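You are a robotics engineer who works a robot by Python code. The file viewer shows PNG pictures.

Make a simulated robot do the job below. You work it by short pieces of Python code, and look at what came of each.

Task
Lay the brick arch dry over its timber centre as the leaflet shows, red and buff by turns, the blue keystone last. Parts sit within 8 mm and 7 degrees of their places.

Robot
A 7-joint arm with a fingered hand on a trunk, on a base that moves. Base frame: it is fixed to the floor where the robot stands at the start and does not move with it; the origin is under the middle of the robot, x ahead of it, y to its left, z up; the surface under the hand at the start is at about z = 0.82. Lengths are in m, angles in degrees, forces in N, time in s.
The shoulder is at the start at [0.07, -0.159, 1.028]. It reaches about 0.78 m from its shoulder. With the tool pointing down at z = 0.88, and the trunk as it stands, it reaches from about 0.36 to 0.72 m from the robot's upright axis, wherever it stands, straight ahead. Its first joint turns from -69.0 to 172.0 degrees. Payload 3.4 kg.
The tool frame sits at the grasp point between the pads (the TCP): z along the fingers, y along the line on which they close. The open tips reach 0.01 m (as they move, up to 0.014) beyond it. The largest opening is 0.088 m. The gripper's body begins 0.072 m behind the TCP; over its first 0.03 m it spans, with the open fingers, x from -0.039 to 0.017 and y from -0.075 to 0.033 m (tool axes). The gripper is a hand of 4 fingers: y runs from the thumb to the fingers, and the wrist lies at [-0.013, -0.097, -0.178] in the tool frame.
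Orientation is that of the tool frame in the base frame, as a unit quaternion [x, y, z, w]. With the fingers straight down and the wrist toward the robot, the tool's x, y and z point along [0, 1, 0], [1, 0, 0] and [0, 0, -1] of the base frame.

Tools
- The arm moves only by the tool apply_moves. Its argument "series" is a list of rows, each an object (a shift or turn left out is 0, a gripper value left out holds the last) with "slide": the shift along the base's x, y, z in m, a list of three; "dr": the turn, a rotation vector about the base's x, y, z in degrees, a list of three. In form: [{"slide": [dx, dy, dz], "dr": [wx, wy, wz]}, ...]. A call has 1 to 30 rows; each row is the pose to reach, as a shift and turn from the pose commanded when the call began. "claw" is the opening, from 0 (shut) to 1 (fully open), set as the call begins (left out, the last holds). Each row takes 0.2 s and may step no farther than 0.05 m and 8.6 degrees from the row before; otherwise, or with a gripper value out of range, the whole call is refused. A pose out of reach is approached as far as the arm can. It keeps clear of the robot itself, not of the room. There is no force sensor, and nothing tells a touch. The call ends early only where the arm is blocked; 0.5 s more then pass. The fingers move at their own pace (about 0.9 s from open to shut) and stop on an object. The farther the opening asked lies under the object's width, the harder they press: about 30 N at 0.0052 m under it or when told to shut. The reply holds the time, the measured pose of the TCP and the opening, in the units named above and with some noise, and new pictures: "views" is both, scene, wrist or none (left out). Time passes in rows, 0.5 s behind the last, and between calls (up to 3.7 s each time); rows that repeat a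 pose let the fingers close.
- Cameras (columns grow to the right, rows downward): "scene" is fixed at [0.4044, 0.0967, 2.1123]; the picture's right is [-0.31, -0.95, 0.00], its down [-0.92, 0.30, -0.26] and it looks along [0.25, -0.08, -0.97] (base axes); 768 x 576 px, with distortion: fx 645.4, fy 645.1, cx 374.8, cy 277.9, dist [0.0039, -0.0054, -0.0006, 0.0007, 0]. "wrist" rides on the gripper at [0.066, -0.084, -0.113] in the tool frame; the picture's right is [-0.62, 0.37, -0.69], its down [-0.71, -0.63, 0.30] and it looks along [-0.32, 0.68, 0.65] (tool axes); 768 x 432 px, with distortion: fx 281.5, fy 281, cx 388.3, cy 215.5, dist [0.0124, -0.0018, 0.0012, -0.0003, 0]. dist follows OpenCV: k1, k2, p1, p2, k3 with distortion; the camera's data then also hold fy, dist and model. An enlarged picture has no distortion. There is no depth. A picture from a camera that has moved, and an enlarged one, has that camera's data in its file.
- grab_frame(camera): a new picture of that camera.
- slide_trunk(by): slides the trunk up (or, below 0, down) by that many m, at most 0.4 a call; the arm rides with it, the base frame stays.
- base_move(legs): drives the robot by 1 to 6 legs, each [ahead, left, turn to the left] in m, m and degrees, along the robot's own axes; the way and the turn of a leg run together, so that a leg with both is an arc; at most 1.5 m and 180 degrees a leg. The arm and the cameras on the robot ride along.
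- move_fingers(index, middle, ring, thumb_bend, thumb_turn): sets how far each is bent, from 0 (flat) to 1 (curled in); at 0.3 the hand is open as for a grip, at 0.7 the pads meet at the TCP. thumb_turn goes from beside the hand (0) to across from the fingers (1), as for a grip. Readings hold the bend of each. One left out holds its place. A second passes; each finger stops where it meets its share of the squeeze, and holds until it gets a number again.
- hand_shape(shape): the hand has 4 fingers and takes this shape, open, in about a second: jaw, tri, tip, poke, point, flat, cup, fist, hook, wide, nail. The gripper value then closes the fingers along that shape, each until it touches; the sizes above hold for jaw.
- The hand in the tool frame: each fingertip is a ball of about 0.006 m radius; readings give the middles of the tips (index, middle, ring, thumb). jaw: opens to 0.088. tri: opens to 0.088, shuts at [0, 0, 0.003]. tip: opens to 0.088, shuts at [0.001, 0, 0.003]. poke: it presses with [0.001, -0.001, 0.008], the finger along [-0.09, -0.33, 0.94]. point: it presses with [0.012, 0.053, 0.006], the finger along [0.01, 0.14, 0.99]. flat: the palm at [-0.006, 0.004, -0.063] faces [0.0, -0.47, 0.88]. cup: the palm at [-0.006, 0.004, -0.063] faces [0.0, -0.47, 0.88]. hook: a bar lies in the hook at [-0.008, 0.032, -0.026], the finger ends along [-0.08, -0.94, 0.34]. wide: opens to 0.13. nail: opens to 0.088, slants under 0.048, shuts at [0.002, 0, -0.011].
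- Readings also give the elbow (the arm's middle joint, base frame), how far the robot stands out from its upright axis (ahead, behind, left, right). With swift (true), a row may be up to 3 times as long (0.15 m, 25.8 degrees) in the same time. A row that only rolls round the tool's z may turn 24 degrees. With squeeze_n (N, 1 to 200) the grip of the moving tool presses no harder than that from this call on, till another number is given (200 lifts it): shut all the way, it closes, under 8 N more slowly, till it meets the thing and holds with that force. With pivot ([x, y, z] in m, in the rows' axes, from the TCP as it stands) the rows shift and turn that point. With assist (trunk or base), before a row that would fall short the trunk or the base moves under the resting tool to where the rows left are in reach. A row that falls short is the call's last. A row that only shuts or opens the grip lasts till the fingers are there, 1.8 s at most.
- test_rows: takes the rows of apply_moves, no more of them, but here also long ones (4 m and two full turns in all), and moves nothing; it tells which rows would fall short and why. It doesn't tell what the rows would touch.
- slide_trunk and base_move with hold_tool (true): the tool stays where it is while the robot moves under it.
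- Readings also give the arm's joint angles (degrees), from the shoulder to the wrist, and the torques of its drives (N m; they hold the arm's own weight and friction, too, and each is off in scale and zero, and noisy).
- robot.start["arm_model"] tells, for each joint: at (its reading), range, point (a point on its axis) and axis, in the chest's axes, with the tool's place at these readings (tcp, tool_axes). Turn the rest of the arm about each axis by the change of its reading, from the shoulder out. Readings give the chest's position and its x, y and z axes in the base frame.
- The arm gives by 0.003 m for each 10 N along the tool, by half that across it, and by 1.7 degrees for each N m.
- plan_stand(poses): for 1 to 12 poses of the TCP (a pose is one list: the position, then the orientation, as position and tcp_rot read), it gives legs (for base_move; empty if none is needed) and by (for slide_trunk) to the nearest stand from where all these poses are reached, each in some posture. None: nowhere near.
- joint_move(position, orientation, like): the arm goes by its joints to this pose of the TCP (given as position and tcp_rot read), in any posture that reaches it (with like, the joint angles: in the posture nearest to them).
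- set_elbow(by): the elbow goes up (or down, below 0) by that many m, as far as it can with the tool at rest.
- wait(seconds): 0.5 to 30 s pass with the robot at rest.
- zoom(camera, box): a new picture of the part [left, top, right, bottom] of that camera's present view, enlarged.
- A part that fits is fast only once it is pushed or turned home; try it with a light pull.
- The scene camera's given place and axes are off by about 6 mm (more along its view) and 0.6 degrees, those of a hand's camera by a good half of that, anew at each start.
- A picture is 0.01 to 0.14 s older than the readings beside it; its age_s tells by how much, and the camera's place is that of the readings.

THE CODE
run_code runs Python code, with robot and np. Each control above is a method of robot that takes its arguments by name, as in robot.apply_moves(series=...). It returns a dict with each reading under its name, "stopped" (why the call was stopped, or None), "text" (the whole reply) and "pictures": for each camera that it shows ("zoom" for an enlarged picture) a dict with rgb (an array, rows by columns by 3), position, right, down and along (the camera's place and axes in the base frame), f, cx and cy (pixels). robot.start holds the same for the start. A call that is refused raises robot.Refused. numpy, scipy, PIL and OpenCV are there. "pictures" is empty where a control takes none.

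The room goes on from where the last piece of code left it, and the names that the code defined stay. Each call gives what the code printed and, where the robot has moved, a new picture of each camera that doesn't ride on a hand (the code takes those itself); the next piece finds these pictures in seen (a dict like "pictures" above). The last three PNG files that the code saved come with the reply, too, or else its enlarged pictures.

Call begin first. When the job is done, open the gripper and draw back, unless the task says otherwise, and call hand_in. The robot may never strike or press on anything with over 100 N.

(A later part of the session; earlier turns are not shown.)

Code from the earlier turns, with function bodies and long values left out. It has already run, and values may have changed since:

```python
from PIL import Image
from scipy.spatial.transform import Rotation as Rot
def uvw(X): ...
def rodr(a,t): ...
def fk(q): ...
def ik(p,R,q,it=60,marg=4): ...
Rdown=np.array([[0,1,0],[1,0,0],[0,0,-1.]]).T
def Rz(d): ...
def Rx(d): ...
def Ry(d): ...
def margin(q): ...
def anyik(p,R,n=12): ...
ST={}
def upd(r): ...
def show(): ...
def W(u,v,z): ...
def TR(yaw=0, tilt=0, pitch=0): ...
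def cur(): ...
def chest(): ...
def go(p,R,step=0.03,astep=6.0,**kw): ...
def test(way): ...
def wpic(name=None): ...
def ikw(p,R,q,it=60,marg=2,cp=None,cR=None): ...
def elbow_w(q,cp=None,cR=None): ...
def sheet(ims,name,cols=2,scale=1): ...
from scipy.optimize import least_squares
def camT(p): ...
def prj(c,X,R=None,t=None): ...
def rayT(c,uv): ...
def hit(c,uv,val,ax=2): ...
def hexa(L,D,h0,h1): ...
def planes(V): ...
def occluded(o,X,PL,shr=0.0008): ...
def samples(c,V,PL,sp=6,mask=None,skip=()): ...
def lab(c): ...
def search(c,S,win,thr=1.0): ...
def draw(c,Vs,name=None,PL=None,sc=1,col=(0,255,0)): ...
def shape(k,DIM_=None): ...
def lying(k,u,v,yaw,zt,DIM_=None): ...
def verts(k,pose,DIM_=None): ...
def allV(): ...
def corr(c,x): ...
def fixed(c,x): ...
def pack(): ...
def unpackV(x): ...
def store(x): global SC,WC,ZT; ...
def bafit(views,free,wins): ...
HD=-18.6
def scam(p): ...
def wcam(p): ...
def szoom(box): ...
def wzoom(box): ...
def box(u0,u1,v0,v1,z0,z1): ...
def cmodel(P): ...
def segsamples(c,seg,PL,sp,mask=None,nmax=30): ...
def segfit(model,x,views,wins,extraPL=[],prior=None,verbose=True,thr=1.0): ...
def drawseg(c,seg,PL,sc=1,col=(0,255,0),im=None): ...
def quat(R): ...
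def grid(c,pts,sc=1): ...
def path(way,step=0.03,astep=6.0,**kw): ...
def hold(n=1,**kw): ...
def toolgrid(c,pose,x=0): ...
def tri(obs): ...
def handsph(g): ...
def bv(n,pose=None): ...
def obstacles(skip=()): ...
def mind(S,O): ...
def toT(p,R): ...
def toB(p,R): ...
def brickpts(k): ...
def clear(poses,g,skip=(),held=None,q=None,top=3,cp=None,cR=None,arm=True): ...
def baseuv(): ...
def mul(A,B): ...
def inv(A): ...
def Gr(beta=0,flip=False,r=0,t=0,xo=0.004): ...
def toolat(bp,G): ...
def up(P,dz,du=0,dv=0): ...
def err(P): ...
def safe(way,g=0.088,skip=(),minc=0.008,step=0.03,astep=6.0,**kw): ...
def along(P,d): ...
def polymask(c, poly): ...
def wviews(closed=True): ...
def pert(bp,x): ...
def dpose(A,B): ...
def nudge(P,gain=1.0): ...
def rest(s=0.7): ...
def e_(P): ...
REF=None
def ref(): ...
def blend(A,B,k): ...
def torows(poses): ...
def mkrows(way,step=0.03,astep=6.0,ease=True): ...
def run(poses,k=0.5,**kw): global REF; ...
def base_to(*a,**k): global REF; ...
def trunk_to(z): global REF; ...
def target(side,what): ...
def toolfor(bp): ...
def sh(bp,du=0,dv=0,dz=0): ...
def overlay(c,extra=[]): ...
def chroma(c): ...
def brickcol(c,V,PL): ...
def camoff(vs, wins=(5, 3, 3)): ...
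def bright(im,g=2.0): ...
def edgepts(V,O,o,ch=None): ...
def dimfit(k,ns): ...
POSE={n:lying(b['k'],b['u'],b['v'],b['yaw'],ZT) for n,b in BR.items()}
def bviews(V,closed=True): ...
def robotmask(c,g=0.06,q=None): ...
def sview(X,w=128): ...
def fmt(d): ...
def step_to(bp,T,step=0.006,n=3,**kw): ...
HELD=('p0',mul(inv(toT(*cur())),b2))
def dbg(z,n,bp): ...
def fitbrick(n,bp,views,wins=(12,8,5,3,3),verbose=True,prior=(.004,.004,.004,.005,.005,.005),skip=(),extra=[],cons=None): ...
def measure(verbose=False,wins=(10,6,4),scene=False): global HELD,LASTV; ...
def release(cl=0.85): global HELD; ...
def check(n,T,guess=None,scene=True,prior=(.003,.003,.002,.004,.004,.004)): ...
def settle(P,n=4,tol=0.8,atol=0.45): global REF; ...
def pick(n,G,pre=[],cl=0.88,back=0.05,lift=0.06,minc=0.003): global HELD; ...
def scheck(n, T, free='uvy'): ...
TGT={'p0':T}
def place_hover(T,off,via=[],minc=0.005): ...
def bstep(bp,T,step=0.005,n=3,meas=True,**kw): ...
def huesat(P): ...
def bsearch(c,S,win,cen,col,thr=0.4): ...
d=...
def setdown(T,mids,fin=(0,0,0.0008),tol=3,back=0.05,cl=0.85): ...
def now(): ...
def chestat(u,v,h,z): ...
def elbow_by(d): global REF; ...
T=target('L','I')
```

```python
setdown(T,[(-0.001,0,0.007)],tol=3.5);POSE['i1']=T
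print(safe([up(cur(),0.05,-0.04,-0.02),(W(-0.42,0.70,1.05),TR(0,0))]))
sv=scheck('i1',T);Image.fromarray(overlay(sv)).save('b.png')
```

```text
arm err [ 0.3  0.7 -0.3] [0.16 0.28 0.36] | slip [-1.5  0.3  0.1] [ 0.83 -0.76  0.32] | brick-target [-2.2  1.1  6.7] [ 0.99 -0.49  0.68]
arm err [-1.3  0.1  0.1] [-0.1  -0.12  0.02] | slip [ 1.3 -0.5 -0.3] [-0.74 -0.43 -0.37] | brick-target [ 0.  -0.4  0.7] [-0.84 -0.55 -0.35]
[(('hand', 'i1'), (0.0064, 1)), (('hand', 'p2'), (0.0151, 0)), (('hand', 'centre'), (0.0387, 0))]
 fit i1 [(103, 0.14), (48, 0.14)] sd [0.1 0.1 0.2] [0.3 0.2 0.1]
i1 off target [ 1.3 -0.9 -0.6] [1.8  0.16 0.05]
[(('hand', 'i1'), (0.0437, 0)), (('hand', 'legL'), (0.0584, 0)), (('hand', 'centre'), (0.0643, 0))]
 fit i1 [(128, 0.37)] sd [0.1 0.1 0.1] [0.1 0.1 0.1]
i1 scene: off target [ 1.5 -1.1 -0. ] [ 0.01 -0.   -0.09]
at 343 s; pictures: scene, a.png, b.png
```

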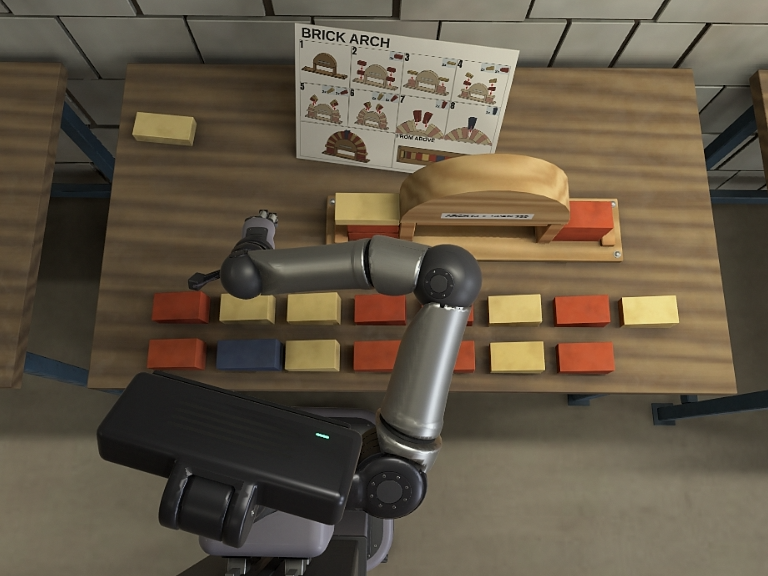

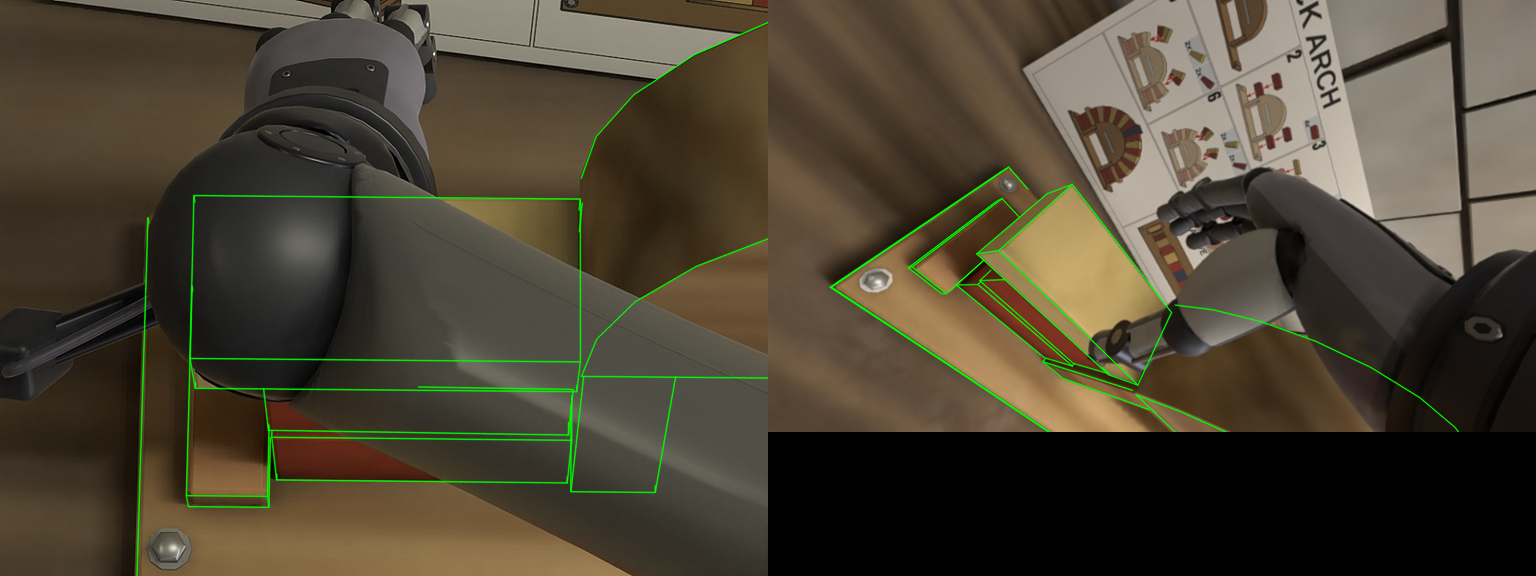

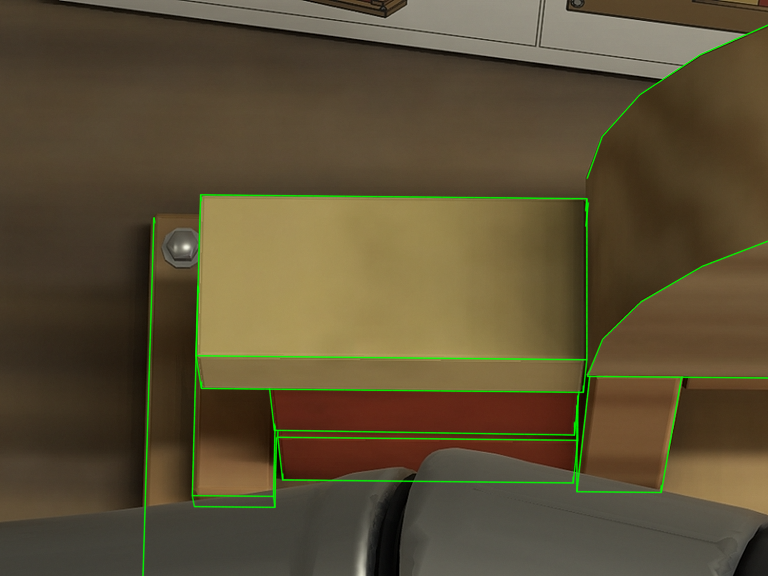

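```python
base_to(-0.39,0.33,25);base_to(-0.395,0.43,25);now()
pick('i0',Gr(8,t=0.002));now()
print(safe([up(cur(),0.04),(W(-0.56,0.88,1.03),TR(10,8))],g=0.055));now()
base_to(-0.39,0.30,25,g=0.055);base_to(-0.36,0.25,0,g=0.055)
print(safe([(W(-0.3,0.69,1.03),TR(0,8))],g=0.055))
base_to(0.03,0.27,g=0.055)
T=target('R','I');TGT['i0']=T
place_hover(T,(0.008,0,0.015),via=[toolfor(sh(T,0.03,-0.1,0.07)),toolfor(sh(T,0.025,0,0.05))]);now()
```

```text
base [-0.39   0.329 23.8  ]
base [-0.395  0.428 25.1  ]
elbow [-0.322  0.81   1.321] [(('arm', 'centre'), (0.1564, 0)), (('hand', 'b0'), (0.1755, 0)), (('arm', 'legL'), (0.1759, 0))] [120.1, 19.4, 70.3, 118.5, 73.1, 73.8, -78.0]
grasp clear [(('hand', 'table'), (0.0079, 7)), (('arm', 'i1'), (0.1077, 7)), (('hand', 'wall'), (0.1323, 7))]
[(('hand', 'i0'), (0.0274, 14)), (('hand', 'table'), (0.0574, 14)), (('hand', 'wall'), (0.1307, 12))]
seen vs model [ 0.6 -1.2  0. ] [ 0.05 -0.    0.07]
[(('hand', 'table'), (0.0079, 5)), (('hand', 'i0'), (0.0099, 5)), (('arm', 'i1'), (0.106, 5))]
at grasp [ 0.4 -0.2 -0.4] [0.04 0.05 0.  ]
gap 0.0419
 fit i0 [(61, 0.48), (52, 0.97)] sd [0.1 0.1 0.2] [0.3 0.3 0.2]
slip [ 2.1 -0.9  0.8] [ 1.69 -1.28 -0.28] 0.0416
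elbow [-0.423  0.801  1.17 ] [(('brick', 'table'), (0.0547, 0)), (('hand', 'table'), (0.0643, 0)), (('hand', 'wall'), (0.1372, 0))] [88.4, -0.1, 60.5, 42.7, 71.5, 55.5, -88.1]
[(('brick', 'table'), (0.0758, 0)), (('hand', 'table'), (0.0852, 0)), (('brick', 'leaf'), (0.1261, 9))]
elbow [-0.233  0.818  1.296] [(('arm', 'centre'), (0.1436, 0)), (('brick', 'leaf'), (0.1482, 0)), (('hand', 'leaf'), (0.1537, 0))] [119.9, 38.9, 60.9, 124.0, 63.2, 69.7, -70.5]
base [-0.39  0.3  25.  ]
base [-0.359  0.252  0.4  ]
[(('brick', 'i1'), (0.0553, 1)), (('hand', 'i1'), (0.0615, 3)), (('brick', 'legL'), (0.0647, 2))]
base [0.034 0.266 0.1  ]
[(('brick', 'centre'), (0.0088, 13)), (('brick', 'legR'), (0.0106, 13)), (('brick', 'p3'), (0.0153, 13))]
arm [-0.7  0.4  0.8] [ 0.    0.17 -0.11]
 fit i0 [(57, 0.53), (42, 0.66)] sd [0.1 0.1 0.2] [0.3 0.3 0.2]
slip [ 1.8 -0.  -3.1] [ 0.95  1.2  -2.21] | brick-target [ 9.1  0.4 12.7] [ 0.96  1.37 -2.32]
 fit i0 [(42, 0.58)] sd [0.4 0.2 0.1] [0.1 0.1 0.2]
scene-wrist [-0.  -0.6  0. ] [-0.    0.    0.03]
elbow [0.413 0.505 1.249] [(('brick', 'centre'), (0.0087, 0)), (('brick', 'legR'), (0.0103, 0)), (('brick', 'p3'), (0.0118, 0))] [114.0, 56.1, 49.3, 104.0, 71.3, 37.9, -118.2]
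at 378 s; pictures: scene, a.png
```

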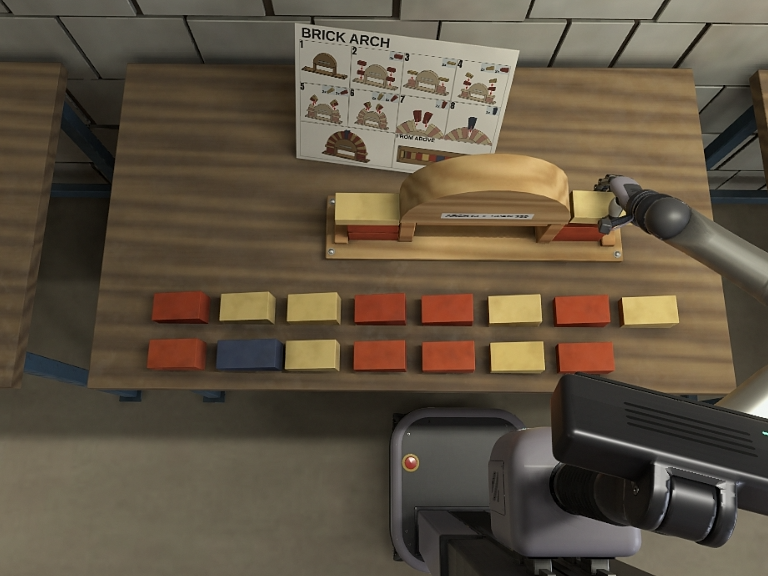

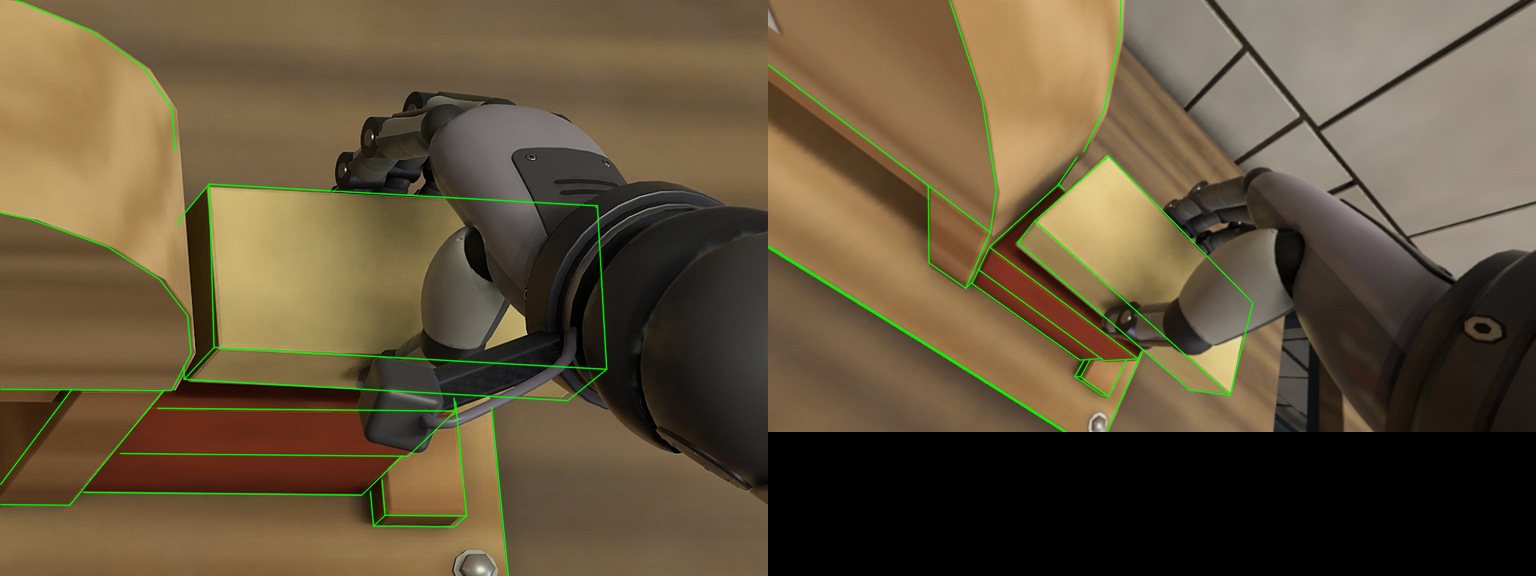

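```python
setdown(T,[(0.001,0.0007,0.007)],fin=(0,0.0007,0.0008),tol=3.5);POSE['i0']=T
print(safe([up(cur(),0.05,0.02,0),(W(0.2,0.69,1.06),TR(0,5)),(W(-0.05,0.66,1.04),TR(0,0))]))
sv=scheck('i0',T);Image.fromarray(overlay(sv)).save('a.png')
```

```text
arm err [1.2 0.4 0.1] [ 0.23 -0.47 -0.05] | slip [-1.6 -0.1 -2.2] [-0.68  3.23  0.53] | brick-target [0.6 1.  5. ] [-0.45  2.76  0.47]
arm err [-1.1  0.7 -1.5] [-0.18 -0.07  0.54] | slip [2.  0.4 1.2] [-0.6   1.07  0.07] | brick-target [1.  1.8 0.5] [-0.78  1.    0.61]
[(('hand', 'i0'), (0.0086, 0)), (('hand', 'p3'), (0.018, 0)), (('hand', 'centre'), (0.0287, 0))]
 fit i0 [(64, 0.15), (31, 0.11), (48, 2.6)] sd [0.1 0.1 0.2] [0.3 0.3 0.1]
i0 off target [-0.1  1.4 -0.5] [1.96 0.23 0.05]
[(('hand', 'centre'), (0.0406, 10)), (('hand', 'i0'), (0.0452, 0)), (('hand', 'legR'), (0.0509, 0))]
 fit i0 [(110, 0.12)] sd [0.1 0.1 0.1] [0.1 0.1 0.1]
i0 scene: off target [-1.2  0.2 -0. ] [ 0.02  0.   -0.07]
at 396 s; pictures: scene, a.png
```

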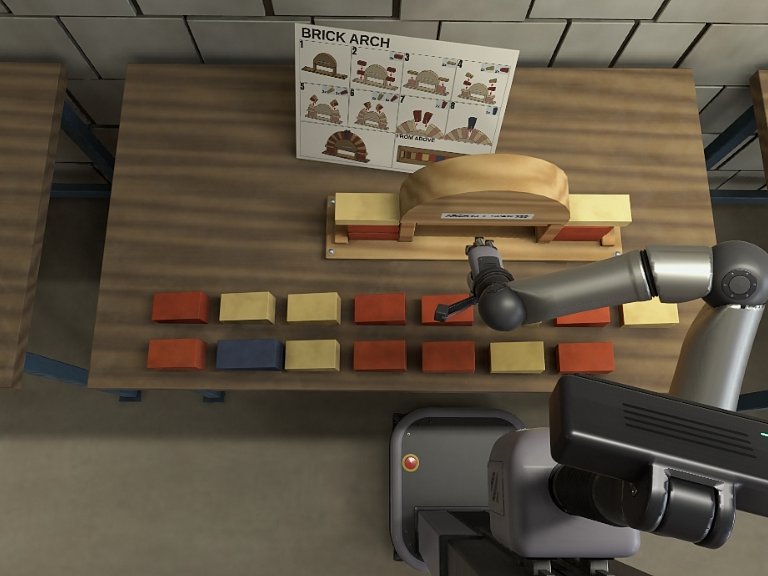

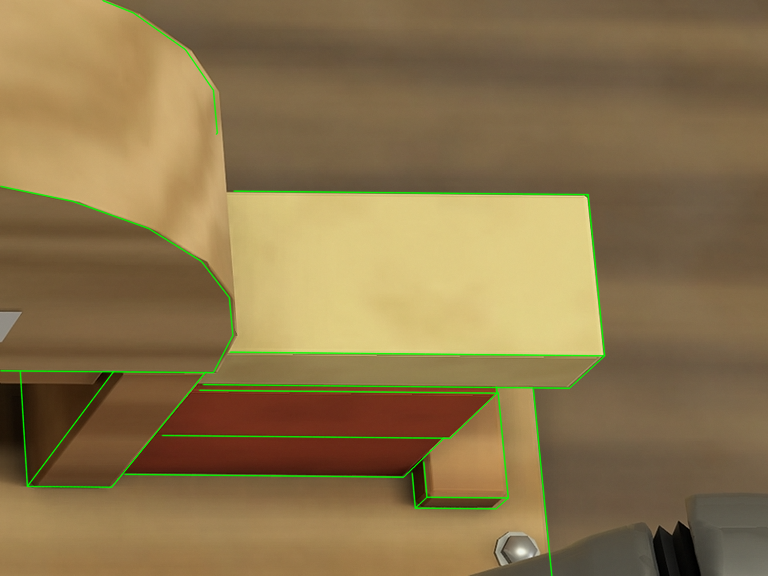

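```python
def gripcheck(k,G):
    V=shape(k);N,D=planes(V);H=handsph(0.0555)
    X=H[:,:3]@G[1].T+G[0];d=(X@N.T-D).max(1)-H[:,3]
    link=d[H[:,2]<-0.02].min()
    tips=np.array([[0.005,0,0.003],[-0.009,0,0.003],[-0.023,0,0.0],[0,0,0.003]])@G[1].T+G[0]
    m=-((tips@N.T-D)[:,[0,1,4,5]]).max(1)
    return link,m
for k in'WK':
  com=0.004 if k=='W' else 0.0055
  for flip in(False,True):
    for be in([15,25,35,45,55,65] if k=='W' else [55,65,75,90]):
        best=None
        for r in np.arange(0,0.05,0.001):
            for t in np.arange(-0.008,0.016,0.001):
                l,m=gripcheck(k,Gr(be,flip,r,t))
                if l>0.001 and m.min()>0.007:
                    c=np.hypot(r-com,0.6*t)
                    if best is None or c<best[0]:best=(c,r,t,l,m)
        print(k,flip,be,None if best is None else (np.round(best[1:4],4),best[4].round(3)))
```

```text
W False 15 (array([0.004 , 0.    , 0.0039]), array([0.019, 0.022, 0.022, 0.021]))
W False 25 (array([0.004 , 0.    , 0.0021]), array([0.018, 0.021, 0.019, 0.02 ]))
W False 35 (array([0.003 , 0.001 , 0.0011]), array([0.015, 0.021, 0.017, 0.019]))
W False 45 (array([0.006 , 0.    , 0.0013]), array([0.016, 0.02 , 0.013, 0.02 ]))
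W False 55 (array([0.01 , 0.002, 0.001]), array([0.013, 0.021, 0.013, 0.018]))
W False 65 (array([0.015 , 0.    , 0.0013]), array([0.015, 0.019, 0.009, 0.02 ]))
W True 15 (array([0.004 , 0.    , 0.0039]), array([0.021, 0.021, 0.013, 0.022]))
W True 25 (array([0.004 , 0.    , 0.0031]), array([0.02 , 0.02 , 0.01 , 0.021]))
W True 35 (array([0.004 , 0.    , 0.0013]), array([0.018, 0.019, 0.008, 0.021]))
W True 45 (array([0.017 , 0.    , 0.0013]), array([0.018, 0.02 , 0.007, 0.021]))
W True 55 (array([ 0.016 , -0.002 ,  0.0013]), array([0.015, 0.021, 0.008, 0.019]))
W True 65 (array([ 0.011 , -0.003 ,  0.0013]), array([0.013, 0.021, 0.007, 0.017]))
K False 55 (array([0.021 , 0.004 , 0.0013]), array([0.013, 0.026, 0.017, 0.018]))
K False 65 (array([0.025 , 0.    , 0.0013]), array([0.017, 0.021, 0.011, 0.022]))
K False 75 (array([0.02  , 0.    , 0.0013]), array([0.016, 0.021, 0.009, 0.021]))
K False 90 (array([0.016 , 0.001 , 0.0013]), array([0.015, 0.021, 0.007, 0.02 ]))
K True 55 (array([0.026 , 0.    , 0.0012]), array([0.019, 0.021, 0.008, 0.023]))
K True 65 (array([ 0.021 , -0.001 ,  0.0013]), array([0.017, 0.022, 0.007, 0.021]))
K True 75 (array([ 0.02  , -0.002 ,  0.0013]), array([0.015, 0.022, 0.008, 0.019]))
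K True 90 (array([ 0.016 , -0.001 ,  0.0013]), array([0.015, 0.021, 0.007, 0.02 ]))
at 396 s; pictures: none, as the robot has not moved
```

```python
def handsph(g):
    S=[]
    def seg(a,b,r,n):
        for s in np.linspace(0,1,n):S.append([*(np.array(a)*(1-s)+np.array(b)*s),r])
    for x,y1 in((0.005,0.0385),(-0.009,0.046),(-0.023,0.040)):
        yp=y1+(g-0.055)*0.15
        seg((x,g/2+0.006,0.003),(x,g/2+0.009,-0.01),0.0065,3);seg((x,g/2+0.009,-0.01),(x,yp,-0.031),0.0065,4);seg((x,yp,-0.031),(x,0.024,-0.068),0.0075,10)
    seg((0,-g/2-0.006,0.003),(0,-0.04-(g-0.055)*0.15,-0.016),0.0065,4);seg((0,-0.04-(g-0.055)*0.15,-0.016),(0.003,-0.037,-0.045),0.007,5)
    S.append([0.004,-0.032,-0.057,0.012]);S.append([0.004,-0.026,-0.07,0.015])
    for x in(-0.025,-0.011,0.003):seg((x,0.01,-0.077),(x,-0.045,-0.1),0.015,4)
    S.append([-0.013,-0.056,-0.123,0.036]);S.append([-0.013,-0.075,-0.15,0.028]);S.append([-0.013,-0.097,-0.182,0.04])
    S.append([0.071,-0.092,-0.123,0.024]);seg((0.02,-0.07,-0.125),(0.06,-0.088,-0.125),0.012,3)
    return np.array(S)
def bestgrip(k,be,flip,mt=0.008):
    com=0.004 if k=='W' else 0.0055;best=None
    for r in np.arange(0,0.05,0.001):
        for t in np.arange(-0.004,0.016,0.001):
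            l,m=gripcheck(k,Gr(be,flip,r,t))
            if l>0.0005 and m.min()>mt:
                c=np.hypot(r-com,0.6*t)
                if best is None or c<best[0]:best=(c,r,t,l,m)
    return best
for flip in(False,True):
    for be in[15,25,30,35,40,45,55,65]:
        b=bestgrip('W',be,flip);print(flip,be,np.round(b[1:4],4),b[4].round(3))
for be in[55,65,75,90]:
    b=bestgrip('K',be,False);print('K',be,np.round(b[1:4],4),b[4].round(3))
```

```text
False 15 [0.004  0.     0.0026] [0.019 0.022 0.022 0.021]
False 25 [0.004  0.001  0.0009] [0.017 0.022 0.02  0.019]
False 30 [0.004  0.005  0.0013] [0.012 0.02  0.022 0.015]
False 35 [0.003  0.008  0.0006] [0.009 0.018 0.024 0.012]
False 40 [0.015  0.     0.0011] [0.017 0.021 0.016 0.021]
False 45 [0.013  0.001  0.0005] [0.015 0.021 0.015 0.019]
False 55 [0.011  0.003  0.0006] [0.012 0.022 0.014 0.017]
False 65 [0.024  0.     0.0006] [0.016 0.02  0.01  0.021]
True 15 [0.004  0.     0.0024] [0.021 0.021 0.013 0.022]
True 25 [0.004  0.     0.0016] [0.02  0.02  0.01  0.021]
True 30 [0.03  0.    0.001] [0.013 0.022 0.012 0.017]
True 35 [0.027  0.     0.0007] [0.016 0.022 0.01  0.02 ]
True 40 [0.025  0.     0.0011] [0.019 0.021 0.009 0.022]
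True 45 [ 0.023  -0.001   0.0013] [0.018 0.022 0.009 0.021]
True 55 [ 0.019  -0.003   0.0008] [0.014 0.023 0.009 0.018]
True 65 [ 0.025  -0.003   0.0011] [0.014 0.023 0.009 0.018]
K 55 [0.021  0.006  0.0006] [0.011 0.024 0.019 0.016]
K 65 [0.035  0.     0.0015] [0.018 0.023 0.012 0.023]
K 75 [0.031  0.     0.0015] [0.017 0.022 0.01  0.022]
K 90 [0.027  0.001  0.0012] [0.016 0.022 0.008 0.021]
at 396 s; pictures: none, as the robot has not moved
```

```python
def rel(x,y,z):
    u,v,h=baseuv();return W(u-y,v+x,z)
def shb(T,dr=0,dn=0,dv=0):
    # offsets along the wedge's axis (outward) and its thickness (up from the bed)
    return T[0]+T[1]@[dr,0,dn]+[0,dv,0],T[1]
def inb(b,T):
    e,a=dpose(b,T);x=T[1].T@e;s=np.sign(T[1][1,1])
    return f'out {x[0]:.1f} v {e[1]:.1f} up {x[2]:.1f} | rot uvz {a}'
print(safe([(W(0.0,0.66,1.04),TR(0,5))]))
base_to(-0.55,0.17);now()
pick('b0',Gr(16,False,0.004,0));now()
sheet([overlay(LASTV[0],[bv('b0',LASTV[2])]),dbg(LASTV[1][0],'b0',LASTV[2])],'a.png')
```

```text
[(('hand', 'centre'), (0.0645, 2)), (('hand', 'legR'), (0.0856, 2)), (('hand', 'legL'), (0.0947, 0))]
base [-0.546  0.165  0.6  ]
elbow [-0.28   0.462  1.331] [(('hand', 'b0'), (0.1496, 0)), (('hand', 'f0'), (0.1497, 0)), (('hand', 'b1'), (0.1777, 0))] [125.2, 27.3, 65.3, 133.3, 69.2, 69.2, -67.4]
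grasp clear [(('hand', 'table'), (0.0127, 7)), (('hand', 'f0'), (0.0154, 7)), (('hand', 'b1'), (0.0401, 6))]
[(('hand', 'b0'), (0.0158, 7)), (('hand', 'f0'), (0.0189, 7)), (('hand', 'b1'), (0.0415, 7))]
seen vs model [-0.9 -0.2 -0.1] [ 0.08 -0.   -0.06]
[(('hand', 'b0'), (0.004, 5)), (('hand', 'table'), (0.0127, 5)), (('hand', 'f0'), (0.0154, 5))]
at grasp [-0.8  1.  -0.2] [ 0.04 -0.13  0.11]
gap 0.0421
 fit b0 [(67, 0.42), (61, 0.73)] sd [0.  0.1 0.1] [0.2 0.3 0.1]
slip [-0.6 -0.2  0.4] [ 0.26  0.14 -1.39] 0.0418
elbow [-0.322  0.51   1.235] [(('hand', 'f0'), (0.031, 0)), (('brick', 'b1'), (0.032, 0)), (('brick', 'f0'), (0.0375, 0))] [103.2, 18.2, 55.2, 111.6, 45.4, 56.8, -61.2]
at 417 s; pictures: scene, a.png
```

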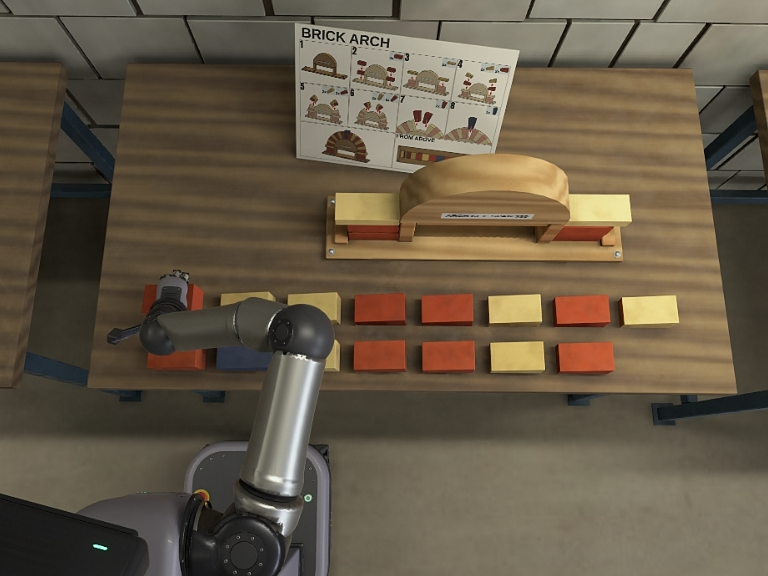

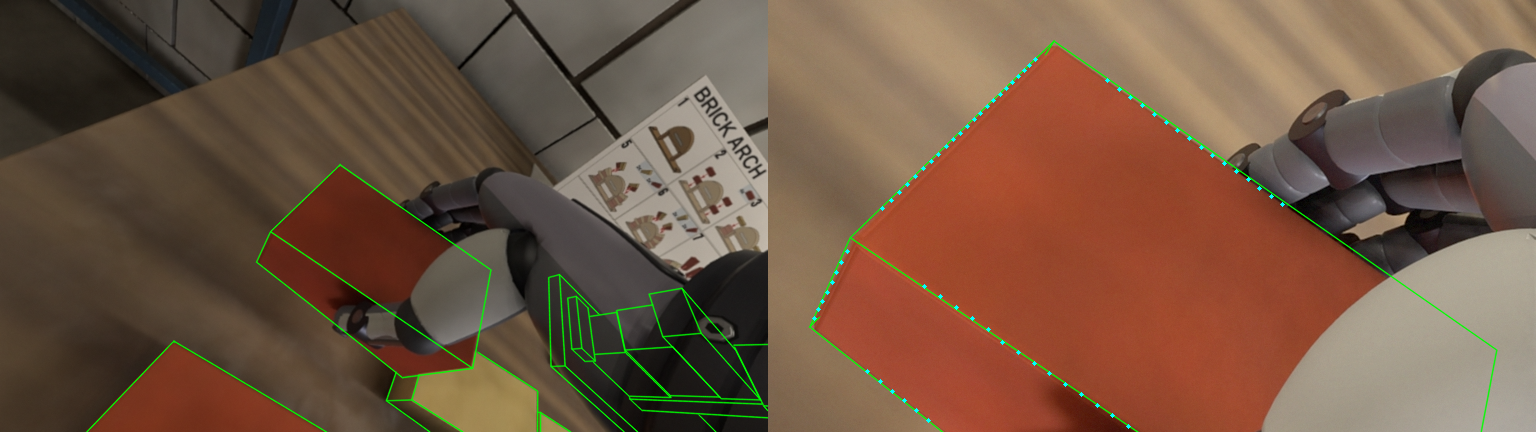

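```python
def whover(T,via=None,minc=0.005,off=(0.008,0.015),front=(0.04,0.05,-0.12)):
    via=[toolfor(shb(T,*front)),toolfor(shb(T,front[0]*0.7,front[1]))] if via is None else via
    P=toolfor(shb(T,*off))
    print(safe(via+[P],g=0.055,minc=minc));print('arm',settle(P,1))
    b,d=measure(True);print('slip',fmt(d),'|',inb(b,T))
    sv=sview(b[0]);b3=fitbrick(HELD[0],b,[sv],(6,4,3),prior=(.004,.004,.0001,.0001,.0001,.0002));print('scene-wrist',fmt(dpose(b3,b)))
    sheet([overlay(sv,[bv(HELD[0],b)]),overlay(LASTV[0],[bv(HELD[0],b)])],'a.png');now()
    return b
def wstep(T,dr,dn,dv=0.0007,n=3,step=0.004,keep=False):
    global HELD
    P=toolfor(shb(T,dr,dn,dv));run(mkrows([P],step,2.5));s=settle(P,n)
    H=HELD;b,d=measure();print('arm err',s,'| slip',fmt(d),'|',inb(b,T))
    if keep:HELD=H
    return b
print(safe([up(cur(),0.05),(rel(0.44,-0.08,1.04),TR(0,10))],g=0.055))
base_to(-0.1,0.17,g=0.055);base_to(0.05,0.25,g=0.055)
T=target('R',0);TGT['b0']=T
b=whover(T)
```

```text
[(('brick', 'f0'), (0.0372, 0)), (('hand', 'f0'), (0.0455, 0)), (('brick', 'b1'), (0.0466, 0))]
base [-0.094  0.169 -0.5  ]
base [ 0.045  0.251 -0.4  ]
[(('brick', 'centre'), (0.0088, 12)), (('brick', 'legR'), (0.0156, 12)), (('brick', 'i0'), (0.0156, 12))]
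arm [ 0.8 -0.4  0.1] [-0.18 -0.28  0.24]
 fit b0 [(66, 0.21), (60, 0.21)] sd [0.  0.1 0.1] [0.2 0.2 0.1]
slip [-1.3  0.9 -0.3] [0.11 0.79 0.09] | out 7.5 v 0.5 up 14.8 | rot uvz [-0.07  0.51  0.33]
 fit b0 [(62, 0.48)] sd [0.1 0.2 0.1] [0.1 0.1 0.2]
scene-wrist [-0.4 -1.   0. ] [-0.    0.02  0.02]
elbow [0.403 0.497 1.273] [(('brick', 'centre'), (0.008, 0)), (('brick', 'i0'), (0.0148, 0)), (('brick', 'legR'), (0.0157, 0))] [121.4, 49.2, 45.4, 101.5, 79.5, 36.1, -120.1]
at 430 s; pictures: scene, a.png
```

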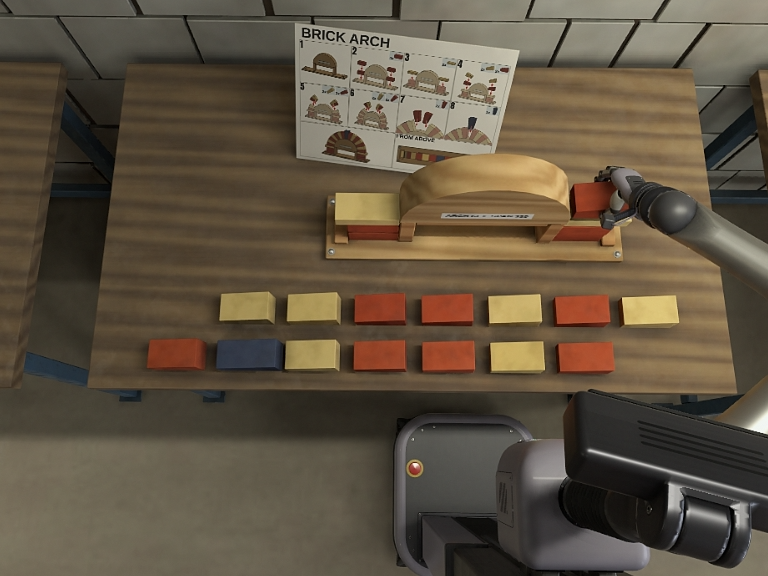

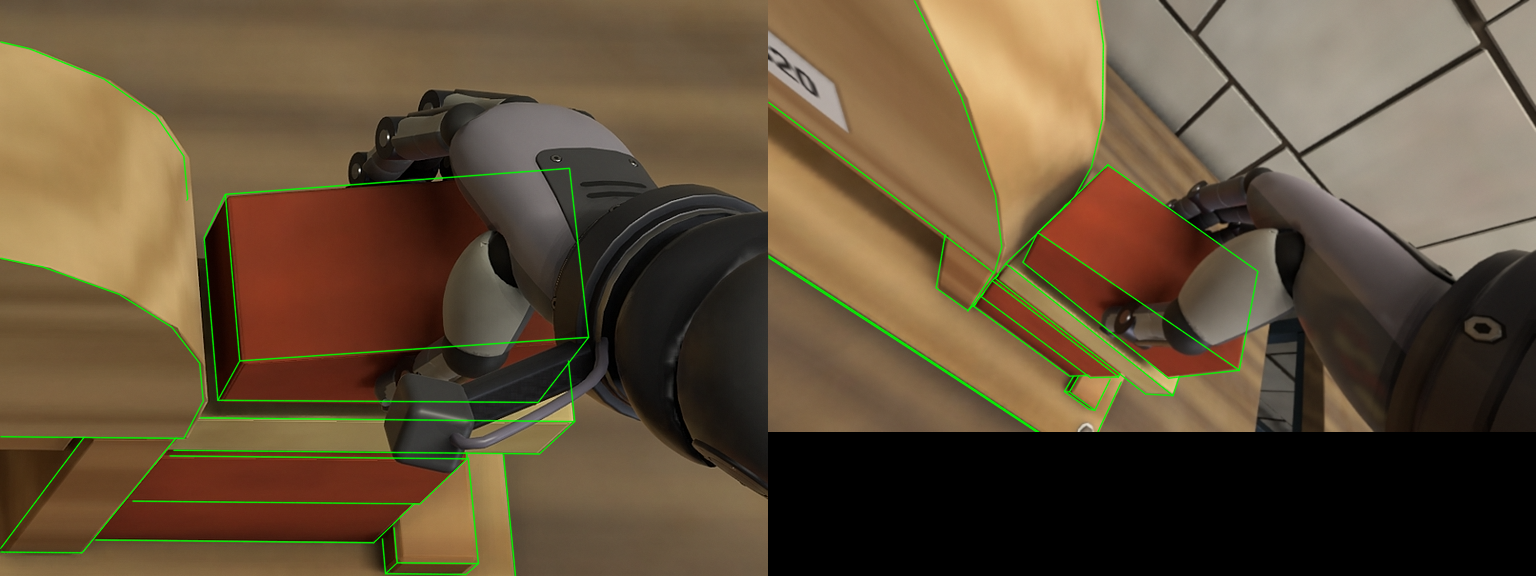

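```python
def wcheck(n,T,views=None):
    # on its bed: free along the bed, in depth and in yaw
    b0=POSE[n];sv=sview(b0[0]);bed=T[1]@[np.sin(np.radians(6)),0,np.cos(np.radians(6))]
    Rb=T[1]
    b0=(b0[0]-bed*((b0[0]-T[0])@bed),Rb)
    def cons(b):
        a=Rot.from_matrix(b[1]@Rb.T).as_rotvec();a=a-bed*(a@bed)
        return np.r_[(b[0]-T[0])@bed/0.0003,a/0.002]
    b=fitbrick(n,b0,[sv]+(views or []),(8,5,3,3),cons=cons);POSE[n]=b
    print(n,'placed:',inb(b,T));return sv
def wdown(T,fin=(0.0005,0.0008),mid=(0.003,0.006),back=0.05,tol=3.5,cl=0.85,dv=0.0007):
    n=HELD[0]
    wstep(T,*mid,dv=dv,n=2)
    b=wstep(T,*fin,dv=dv,n=2,step=0.003)
    e,a=dpose(b,T)
    assert np.abs(e).max()<tol and np.abs(a).max()<3
    release(cl)
    print(safe([along(cur(),back)],g=0.075,minc=0.0005,step=0.012))
    c,vs=check(n,T,scene=False);return c
c=wdown(T)
print(safe([up(cur(),0.04,0.02,0),(W(0.2,0.69,1.1),TR(0,5)),(W(0.0,0.68,1.04),TR(0,0))]))
sv=wcheck('b0',T);sheet([overlay(sv),overlay(c)],'a.png')
```

```text
arm err [ 0.4  0.6 -0.1] [-0.23  0.06  0.44] | slip [-0.1 -0.4  1.4] [-0.    0.12 -0.02] | out 3.5 v 0.9 up 7.3 | rot uvz [-0.23  0.19  0.42]
arm err [-0.   0.2  0.1] [ 0.42 -0.02 -0.2 ] | slip [ 0.4  0.5 -3.5] [ 4.01 -5.11 -3.79] | out 0.5 v 1.4 up -2.6 | rot uvz [ 4.43 -5.14 -3.98]
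Traceback (most recent call last):
  File "code60", line 20, in <module>
    c=wdown(T)
  File "code60", line 16, in wdown
    assert np.abs(e).max()<tol and np.abs(a).max()<3
           ^^^^^^^^^^^^^^^^^^^^^^^^^^^^^^^^^^^^^^^^^
AssertionError
at 434 s; pictures: scene, 669_zoom.png, 675_zoom.png, 676_zoom.png
```

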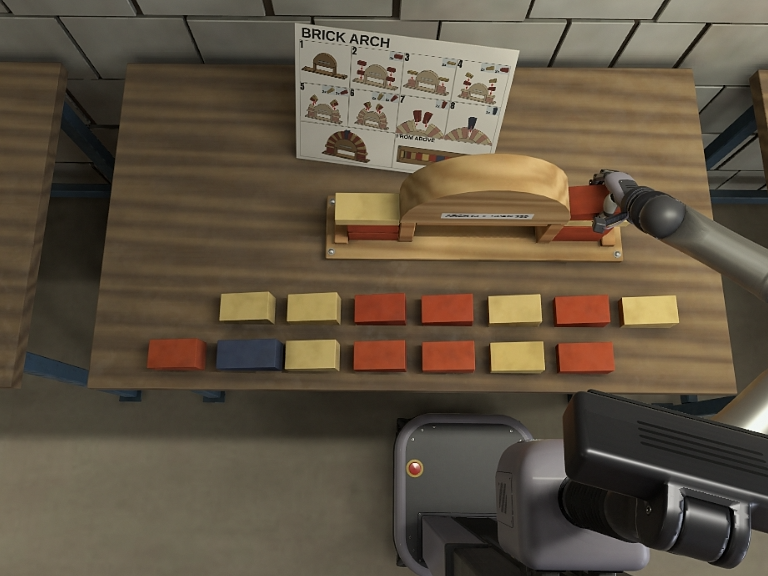

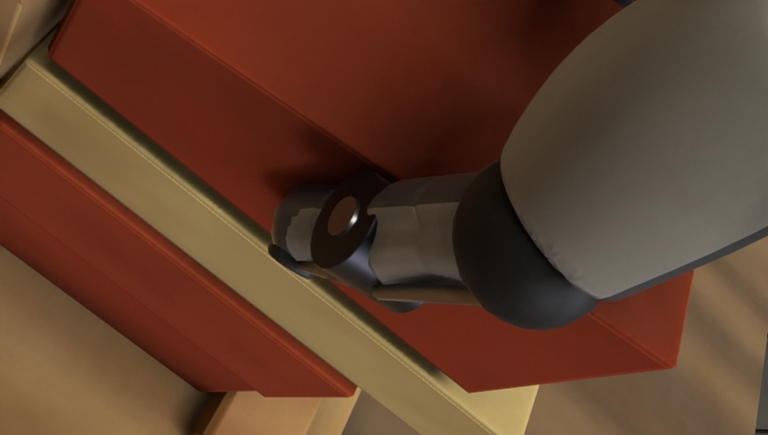

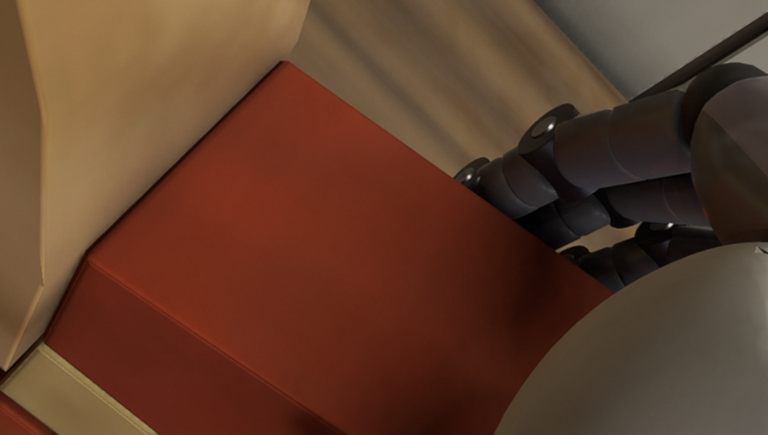

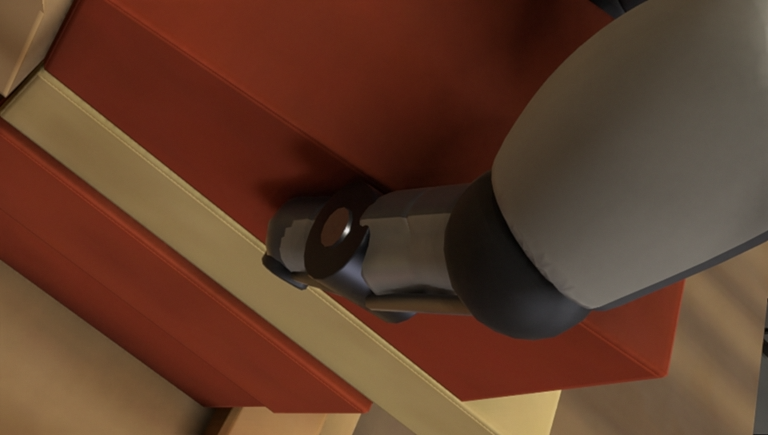

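```python
release();POSE['b0']=T
print(safe([along(cur(),0.05)],g=0.075,minc=0.0005,step=0.012))
c,vs=check('b0',T,scene=False)
print(safe([up(cur(),0.04,0.02,0),(W(0.2,0.69,1.1),TR(0,5)),(W(0.0,0.68,1.04),TR(0,0))]))
sv=wcheck('b0',T);sheet([overlay(sv),overlay(c)],'a.png')
```

```text
[(('hand', 'b0'), (0.0048, 0)), (('hand', 'i0'), (0.0179, 0)), (('hand', 'legR'), (0.0398, 0))]
 fit b0 [(71, 0.04), (30, 0.06)] sd [0.1 0.4 0.5] [0.4 0.3 0.2]
b0 off target [ 1.5  0.5 -0.5] [ 1.39 -0.64 -0.18]
[(('hand', 'b0'), (0.0272, 0)), (('hand', 'centre'), (0.0383, 11)), (('hand', 'legR'), (0.0784, 16))]
 fit b0 [(117, 0.52)] sd [0.2 0.2 0.4] [0.2 0.2 0.2]
b0 placed: out 0.9 v 0.3 up 0.1 | rot uvz [-0.03  0.02 -0.13]
at 442 s; pictures: scene, a.png
```

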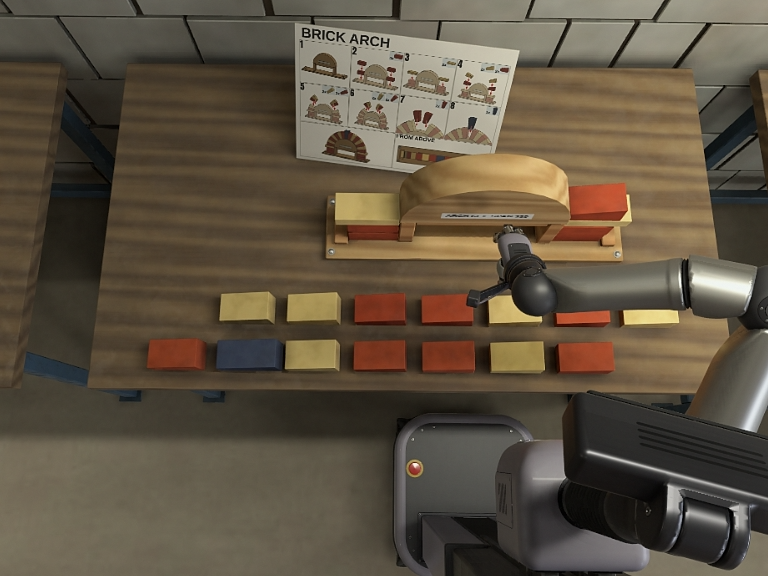

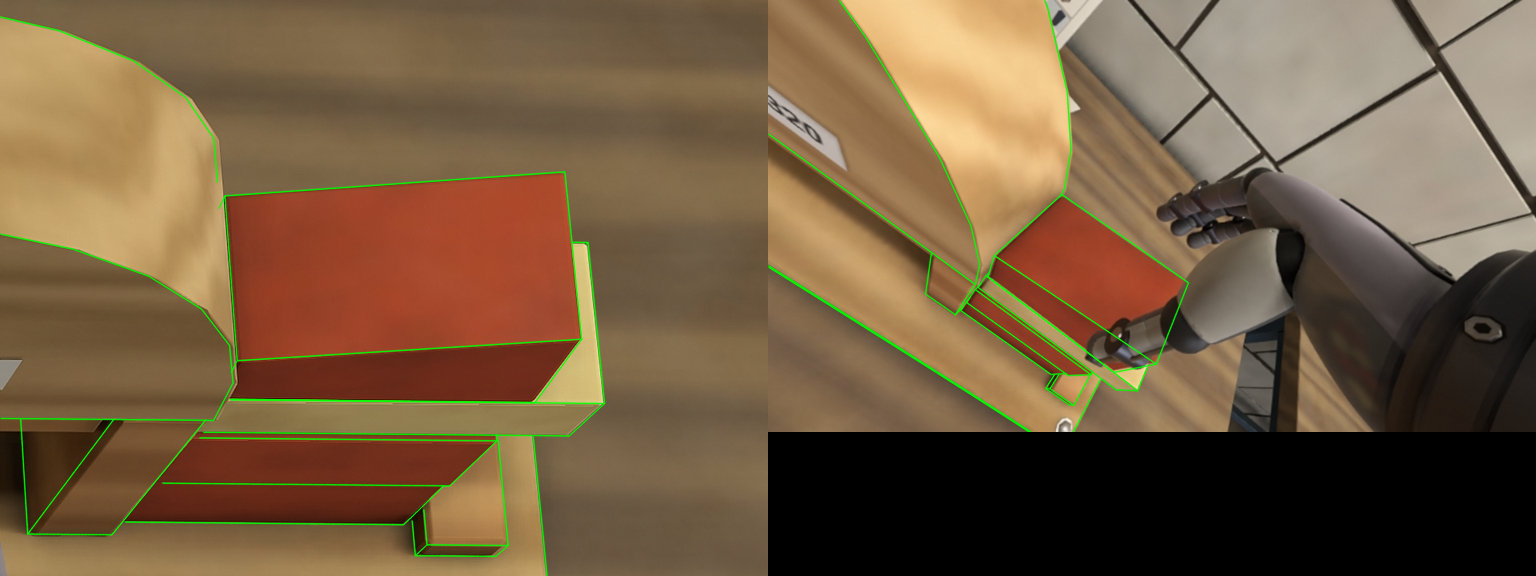

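```python
def obst_shrunk(skip,s=0.002):
    return [(N,D-s) if k in POSE else (N,D) for k,(N,D) in obstacles(skip).items()]
import inspect
def fitbrick(n,bp,views,wins=(12,8,5,3,3),verbose=True,prior=(.004,.004,.004,.005,.005,.005),skip=(),extra=[],cons=None):
    ex=obst_shrunk((n,'table','wall')+tuple(skip))+extra;x=np.zeros(6);prior=np.array(prior)
    for win in wins:
        V=bv(n,pert(bp,x));obs=[]
        for c in views:
            col=brickcol(c,V,ex)
            if col is None:continue
            S=samples(c,V,ex+[planes(V)],c.get('sp',6),c.get('mask'))
            if len(S):
                m,ok,g=bsearch(c,S,win,prj(c,V.mean(0))[0],col)
                if ok.any():obs.append((c,np.c_[S,m][ok]))
        if not obs:
            if verbose:print(' no view')
            return bp
        fs=max(0.8,win/4)
        def res(y,per=False):
            b=pert(bp,y);V=bv(n,b);out=[]
            for c,O in obs:
                out.append(((prj(c,edgepts(V,O,c['t']))-O[:,8:10])*O[:,5:7]).sum(1)*c.get('w',1)*np.where(O[:,7]>0,1,0.35))
            if per:return out
            r=np.concatenate(out);r=np.sign(r)*fs*np.sqrt(np.log1p((r/fs)**2))
            return np.r_[r,y/prior,cons(b) if cons else []]
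        s=least_squares(res,x,max_nfev=15,x_scale=0.001);x=s.x
    sd=np.sqrt(np.diag(np.linalg.inv(s.jac.T@s.jac)))*1.5
    if verbose:print(' fit',n,[(len(o),float(np.median(np.abs(o)).round(2))) for o in res(x,True) if len(o)],'sd',(sd[:3]*1000).round(1),np.degrees(sd[3:]*10).round(1))
    return pert(bp,x)
print(safe([(rel(0.43,-0.05,1.0),TR(0,0))]))
base_to(-0.1,0.15);base_to(-0.65,0.13);now()
def flipway(x,y,z,tilt=0,back=False):
    ys=[-45,-90,-135,-180]
    if back:ys=[-135,-90,-45,0]
    return [(rel(x,y,z),Rz(HD+a)@Rx(tilt)@Rdown) for a in ys]
G=Gr(20,True,0.004,0);P=toolat(POSE['f0'],G)
way=flipway(0.43,-0.06,0.98)+[up(along(P,0.05),0.04),P]
print(test(way)['text']);print(clear(mkrows(way),0.079,top=5))
```

```text
[(('hand', 'centre'), (0.0439, 1)), (('hand', 'legR'), (0.0474, 3)), (('hand', 'i0'), (0.051, 4))]
base [-0.099  0.147 -0.5  ]
base [-0.658  0.136 -1.   ]
elbow [-0.357  0.401  1.335] [(('hand', 'f0'), (0.1183, 0)), (('hand', 'b1'), (0.1464, 0)), (('hand', 'key'), (0.1464, 0))] [130.8, 34.0, 46.7, 133.1, 61.1, 58.8, -74.0]
every row is in reach
fingertips at the last pose, as now bent (base frame): [[0.667, 0.409, 0.838], [0.67, 0.422, 0.842], [0.674, 0.435, 0.848], [0.75, 0.385, 0.841]]
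[(('hand', 'f0'), (0.004, 47)), (('hand', 'table'), (0.0138, 47)), (('hand', 'b1'), (0.044, 47)), (('hand', 'key'), (0.0441, 47)), (('hand', 'b2'), (0.09, 47))]
at 449 s; pictures: scene
```

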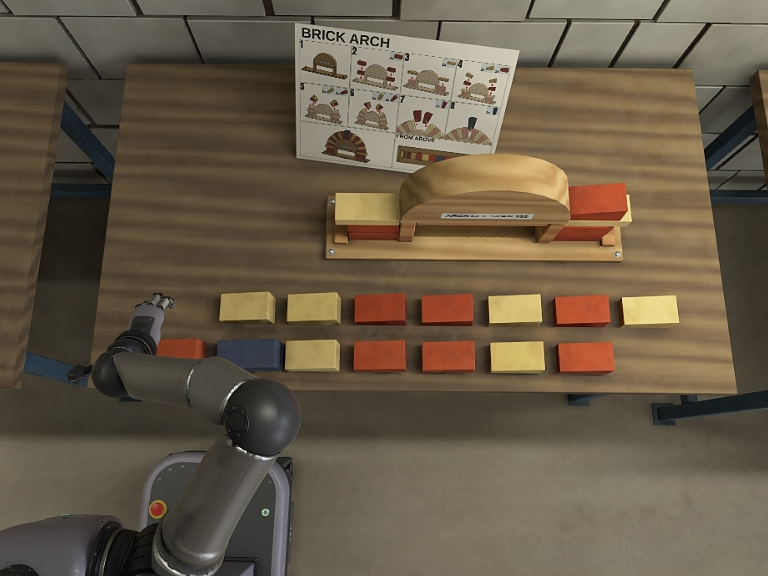

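```python
pick('f0',G,pre=flipway(0.43,-0.06,0.98),minc=0.002);now()
v1=overlay(LASTV[0],[bv('f0',LASTV[2])])
def unflip(x,y,z):
    # turn the held brick about the vertical, keeping it level
    R0=cur()[1];return [(rel(x,y,z),Rz(a)@R0) for a in(0,45,90,135,180)]
print(safe([up(cur(),0.04)]+unflip(0.43,-0.06,0.98),g=0.055));rest();now()
b,d=measure(True);print('slip',fmt(d))
sheet([v1,overlay(LASTV[0],[bv('f0',LASTV[2])])],'a.png')
```

```text
grasp clear [(('hand', 'table'), (0.0138, 7)), (('hand', 'key'), (0.0431, 1)), (('hand', 'b1'), (0.044, 7))]
[(('hand', 'f0'), (0.0158, 45)), (('hand', 'key'), (0.046, 45)), (('hand', 'b1'), (0.0503, 45))]
seen vs model [-0.9  1.2  0.4] [-0.02  0.04 -0.01]
[(('hand', 'f0'), (0.004, 5)), (('hand', 'table'), (0.0138, 5)), (('hand', 'b1'), (0.044, 5))]
at grasp [ 0.2 -0.2 -0.2] [-0.4   0.01 -0.01]
gap 0.0415
 fit f0 [(107, 0.18), (53, 0.19)] sd [0.1 0.1 0.1] [0.2 0.1 0.1]
slip [-3.2  1.4 -1.9] [ 0.2  -0.99 -0.14] 0.0412
elbow [-0.391  0.461  1.223] [(('brick', 'key'), (0.0316, 0)), (('brick', 'b1'), (0.0381, 0)), (('hand', 'key'), (0.0573, 0))] [101.0, 26.4, 53.0, 86.3, 141.1, 78.5, 32.7]
Traceback (most recent call last):
  File "code63", line 6, in <module>
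    print(safe([up(cur(),0.04)]+unflip(0.43,-0.06,0.98),g=0.055));rest();now()
          ~~~~^^^^^^^^^^^^^^^^^^^^^^^^^^^^^^^^^^^^^^^^^^^^^^^^^^
  File "code26", line 43, in safe
    if not t.startswith('every row'): raise RuntimeError(t)
                                      ^^^^^^^^^^^^^^^^^^^^^
RuntimeError: would fall short: row 6 (row 6: joint 5, 7 at its end (1 is at the shoulder); short by 0.001 m and 36.0 degrees; another posture of the arm reaches the last pose; with assist the robot looks for a place from which the rows are in reach)
fingertips at the last pose, as now bent (base frame): [[0.757, 0.38, 0.975], [0.752, 0.366, 0.979], [0.748, 0.355, 0.985], [0.696, 0.394, 0.976]]
at 470 s; pictures: scene, 703_zoom.png, 714_zoom.png, 715_zoom.png
```

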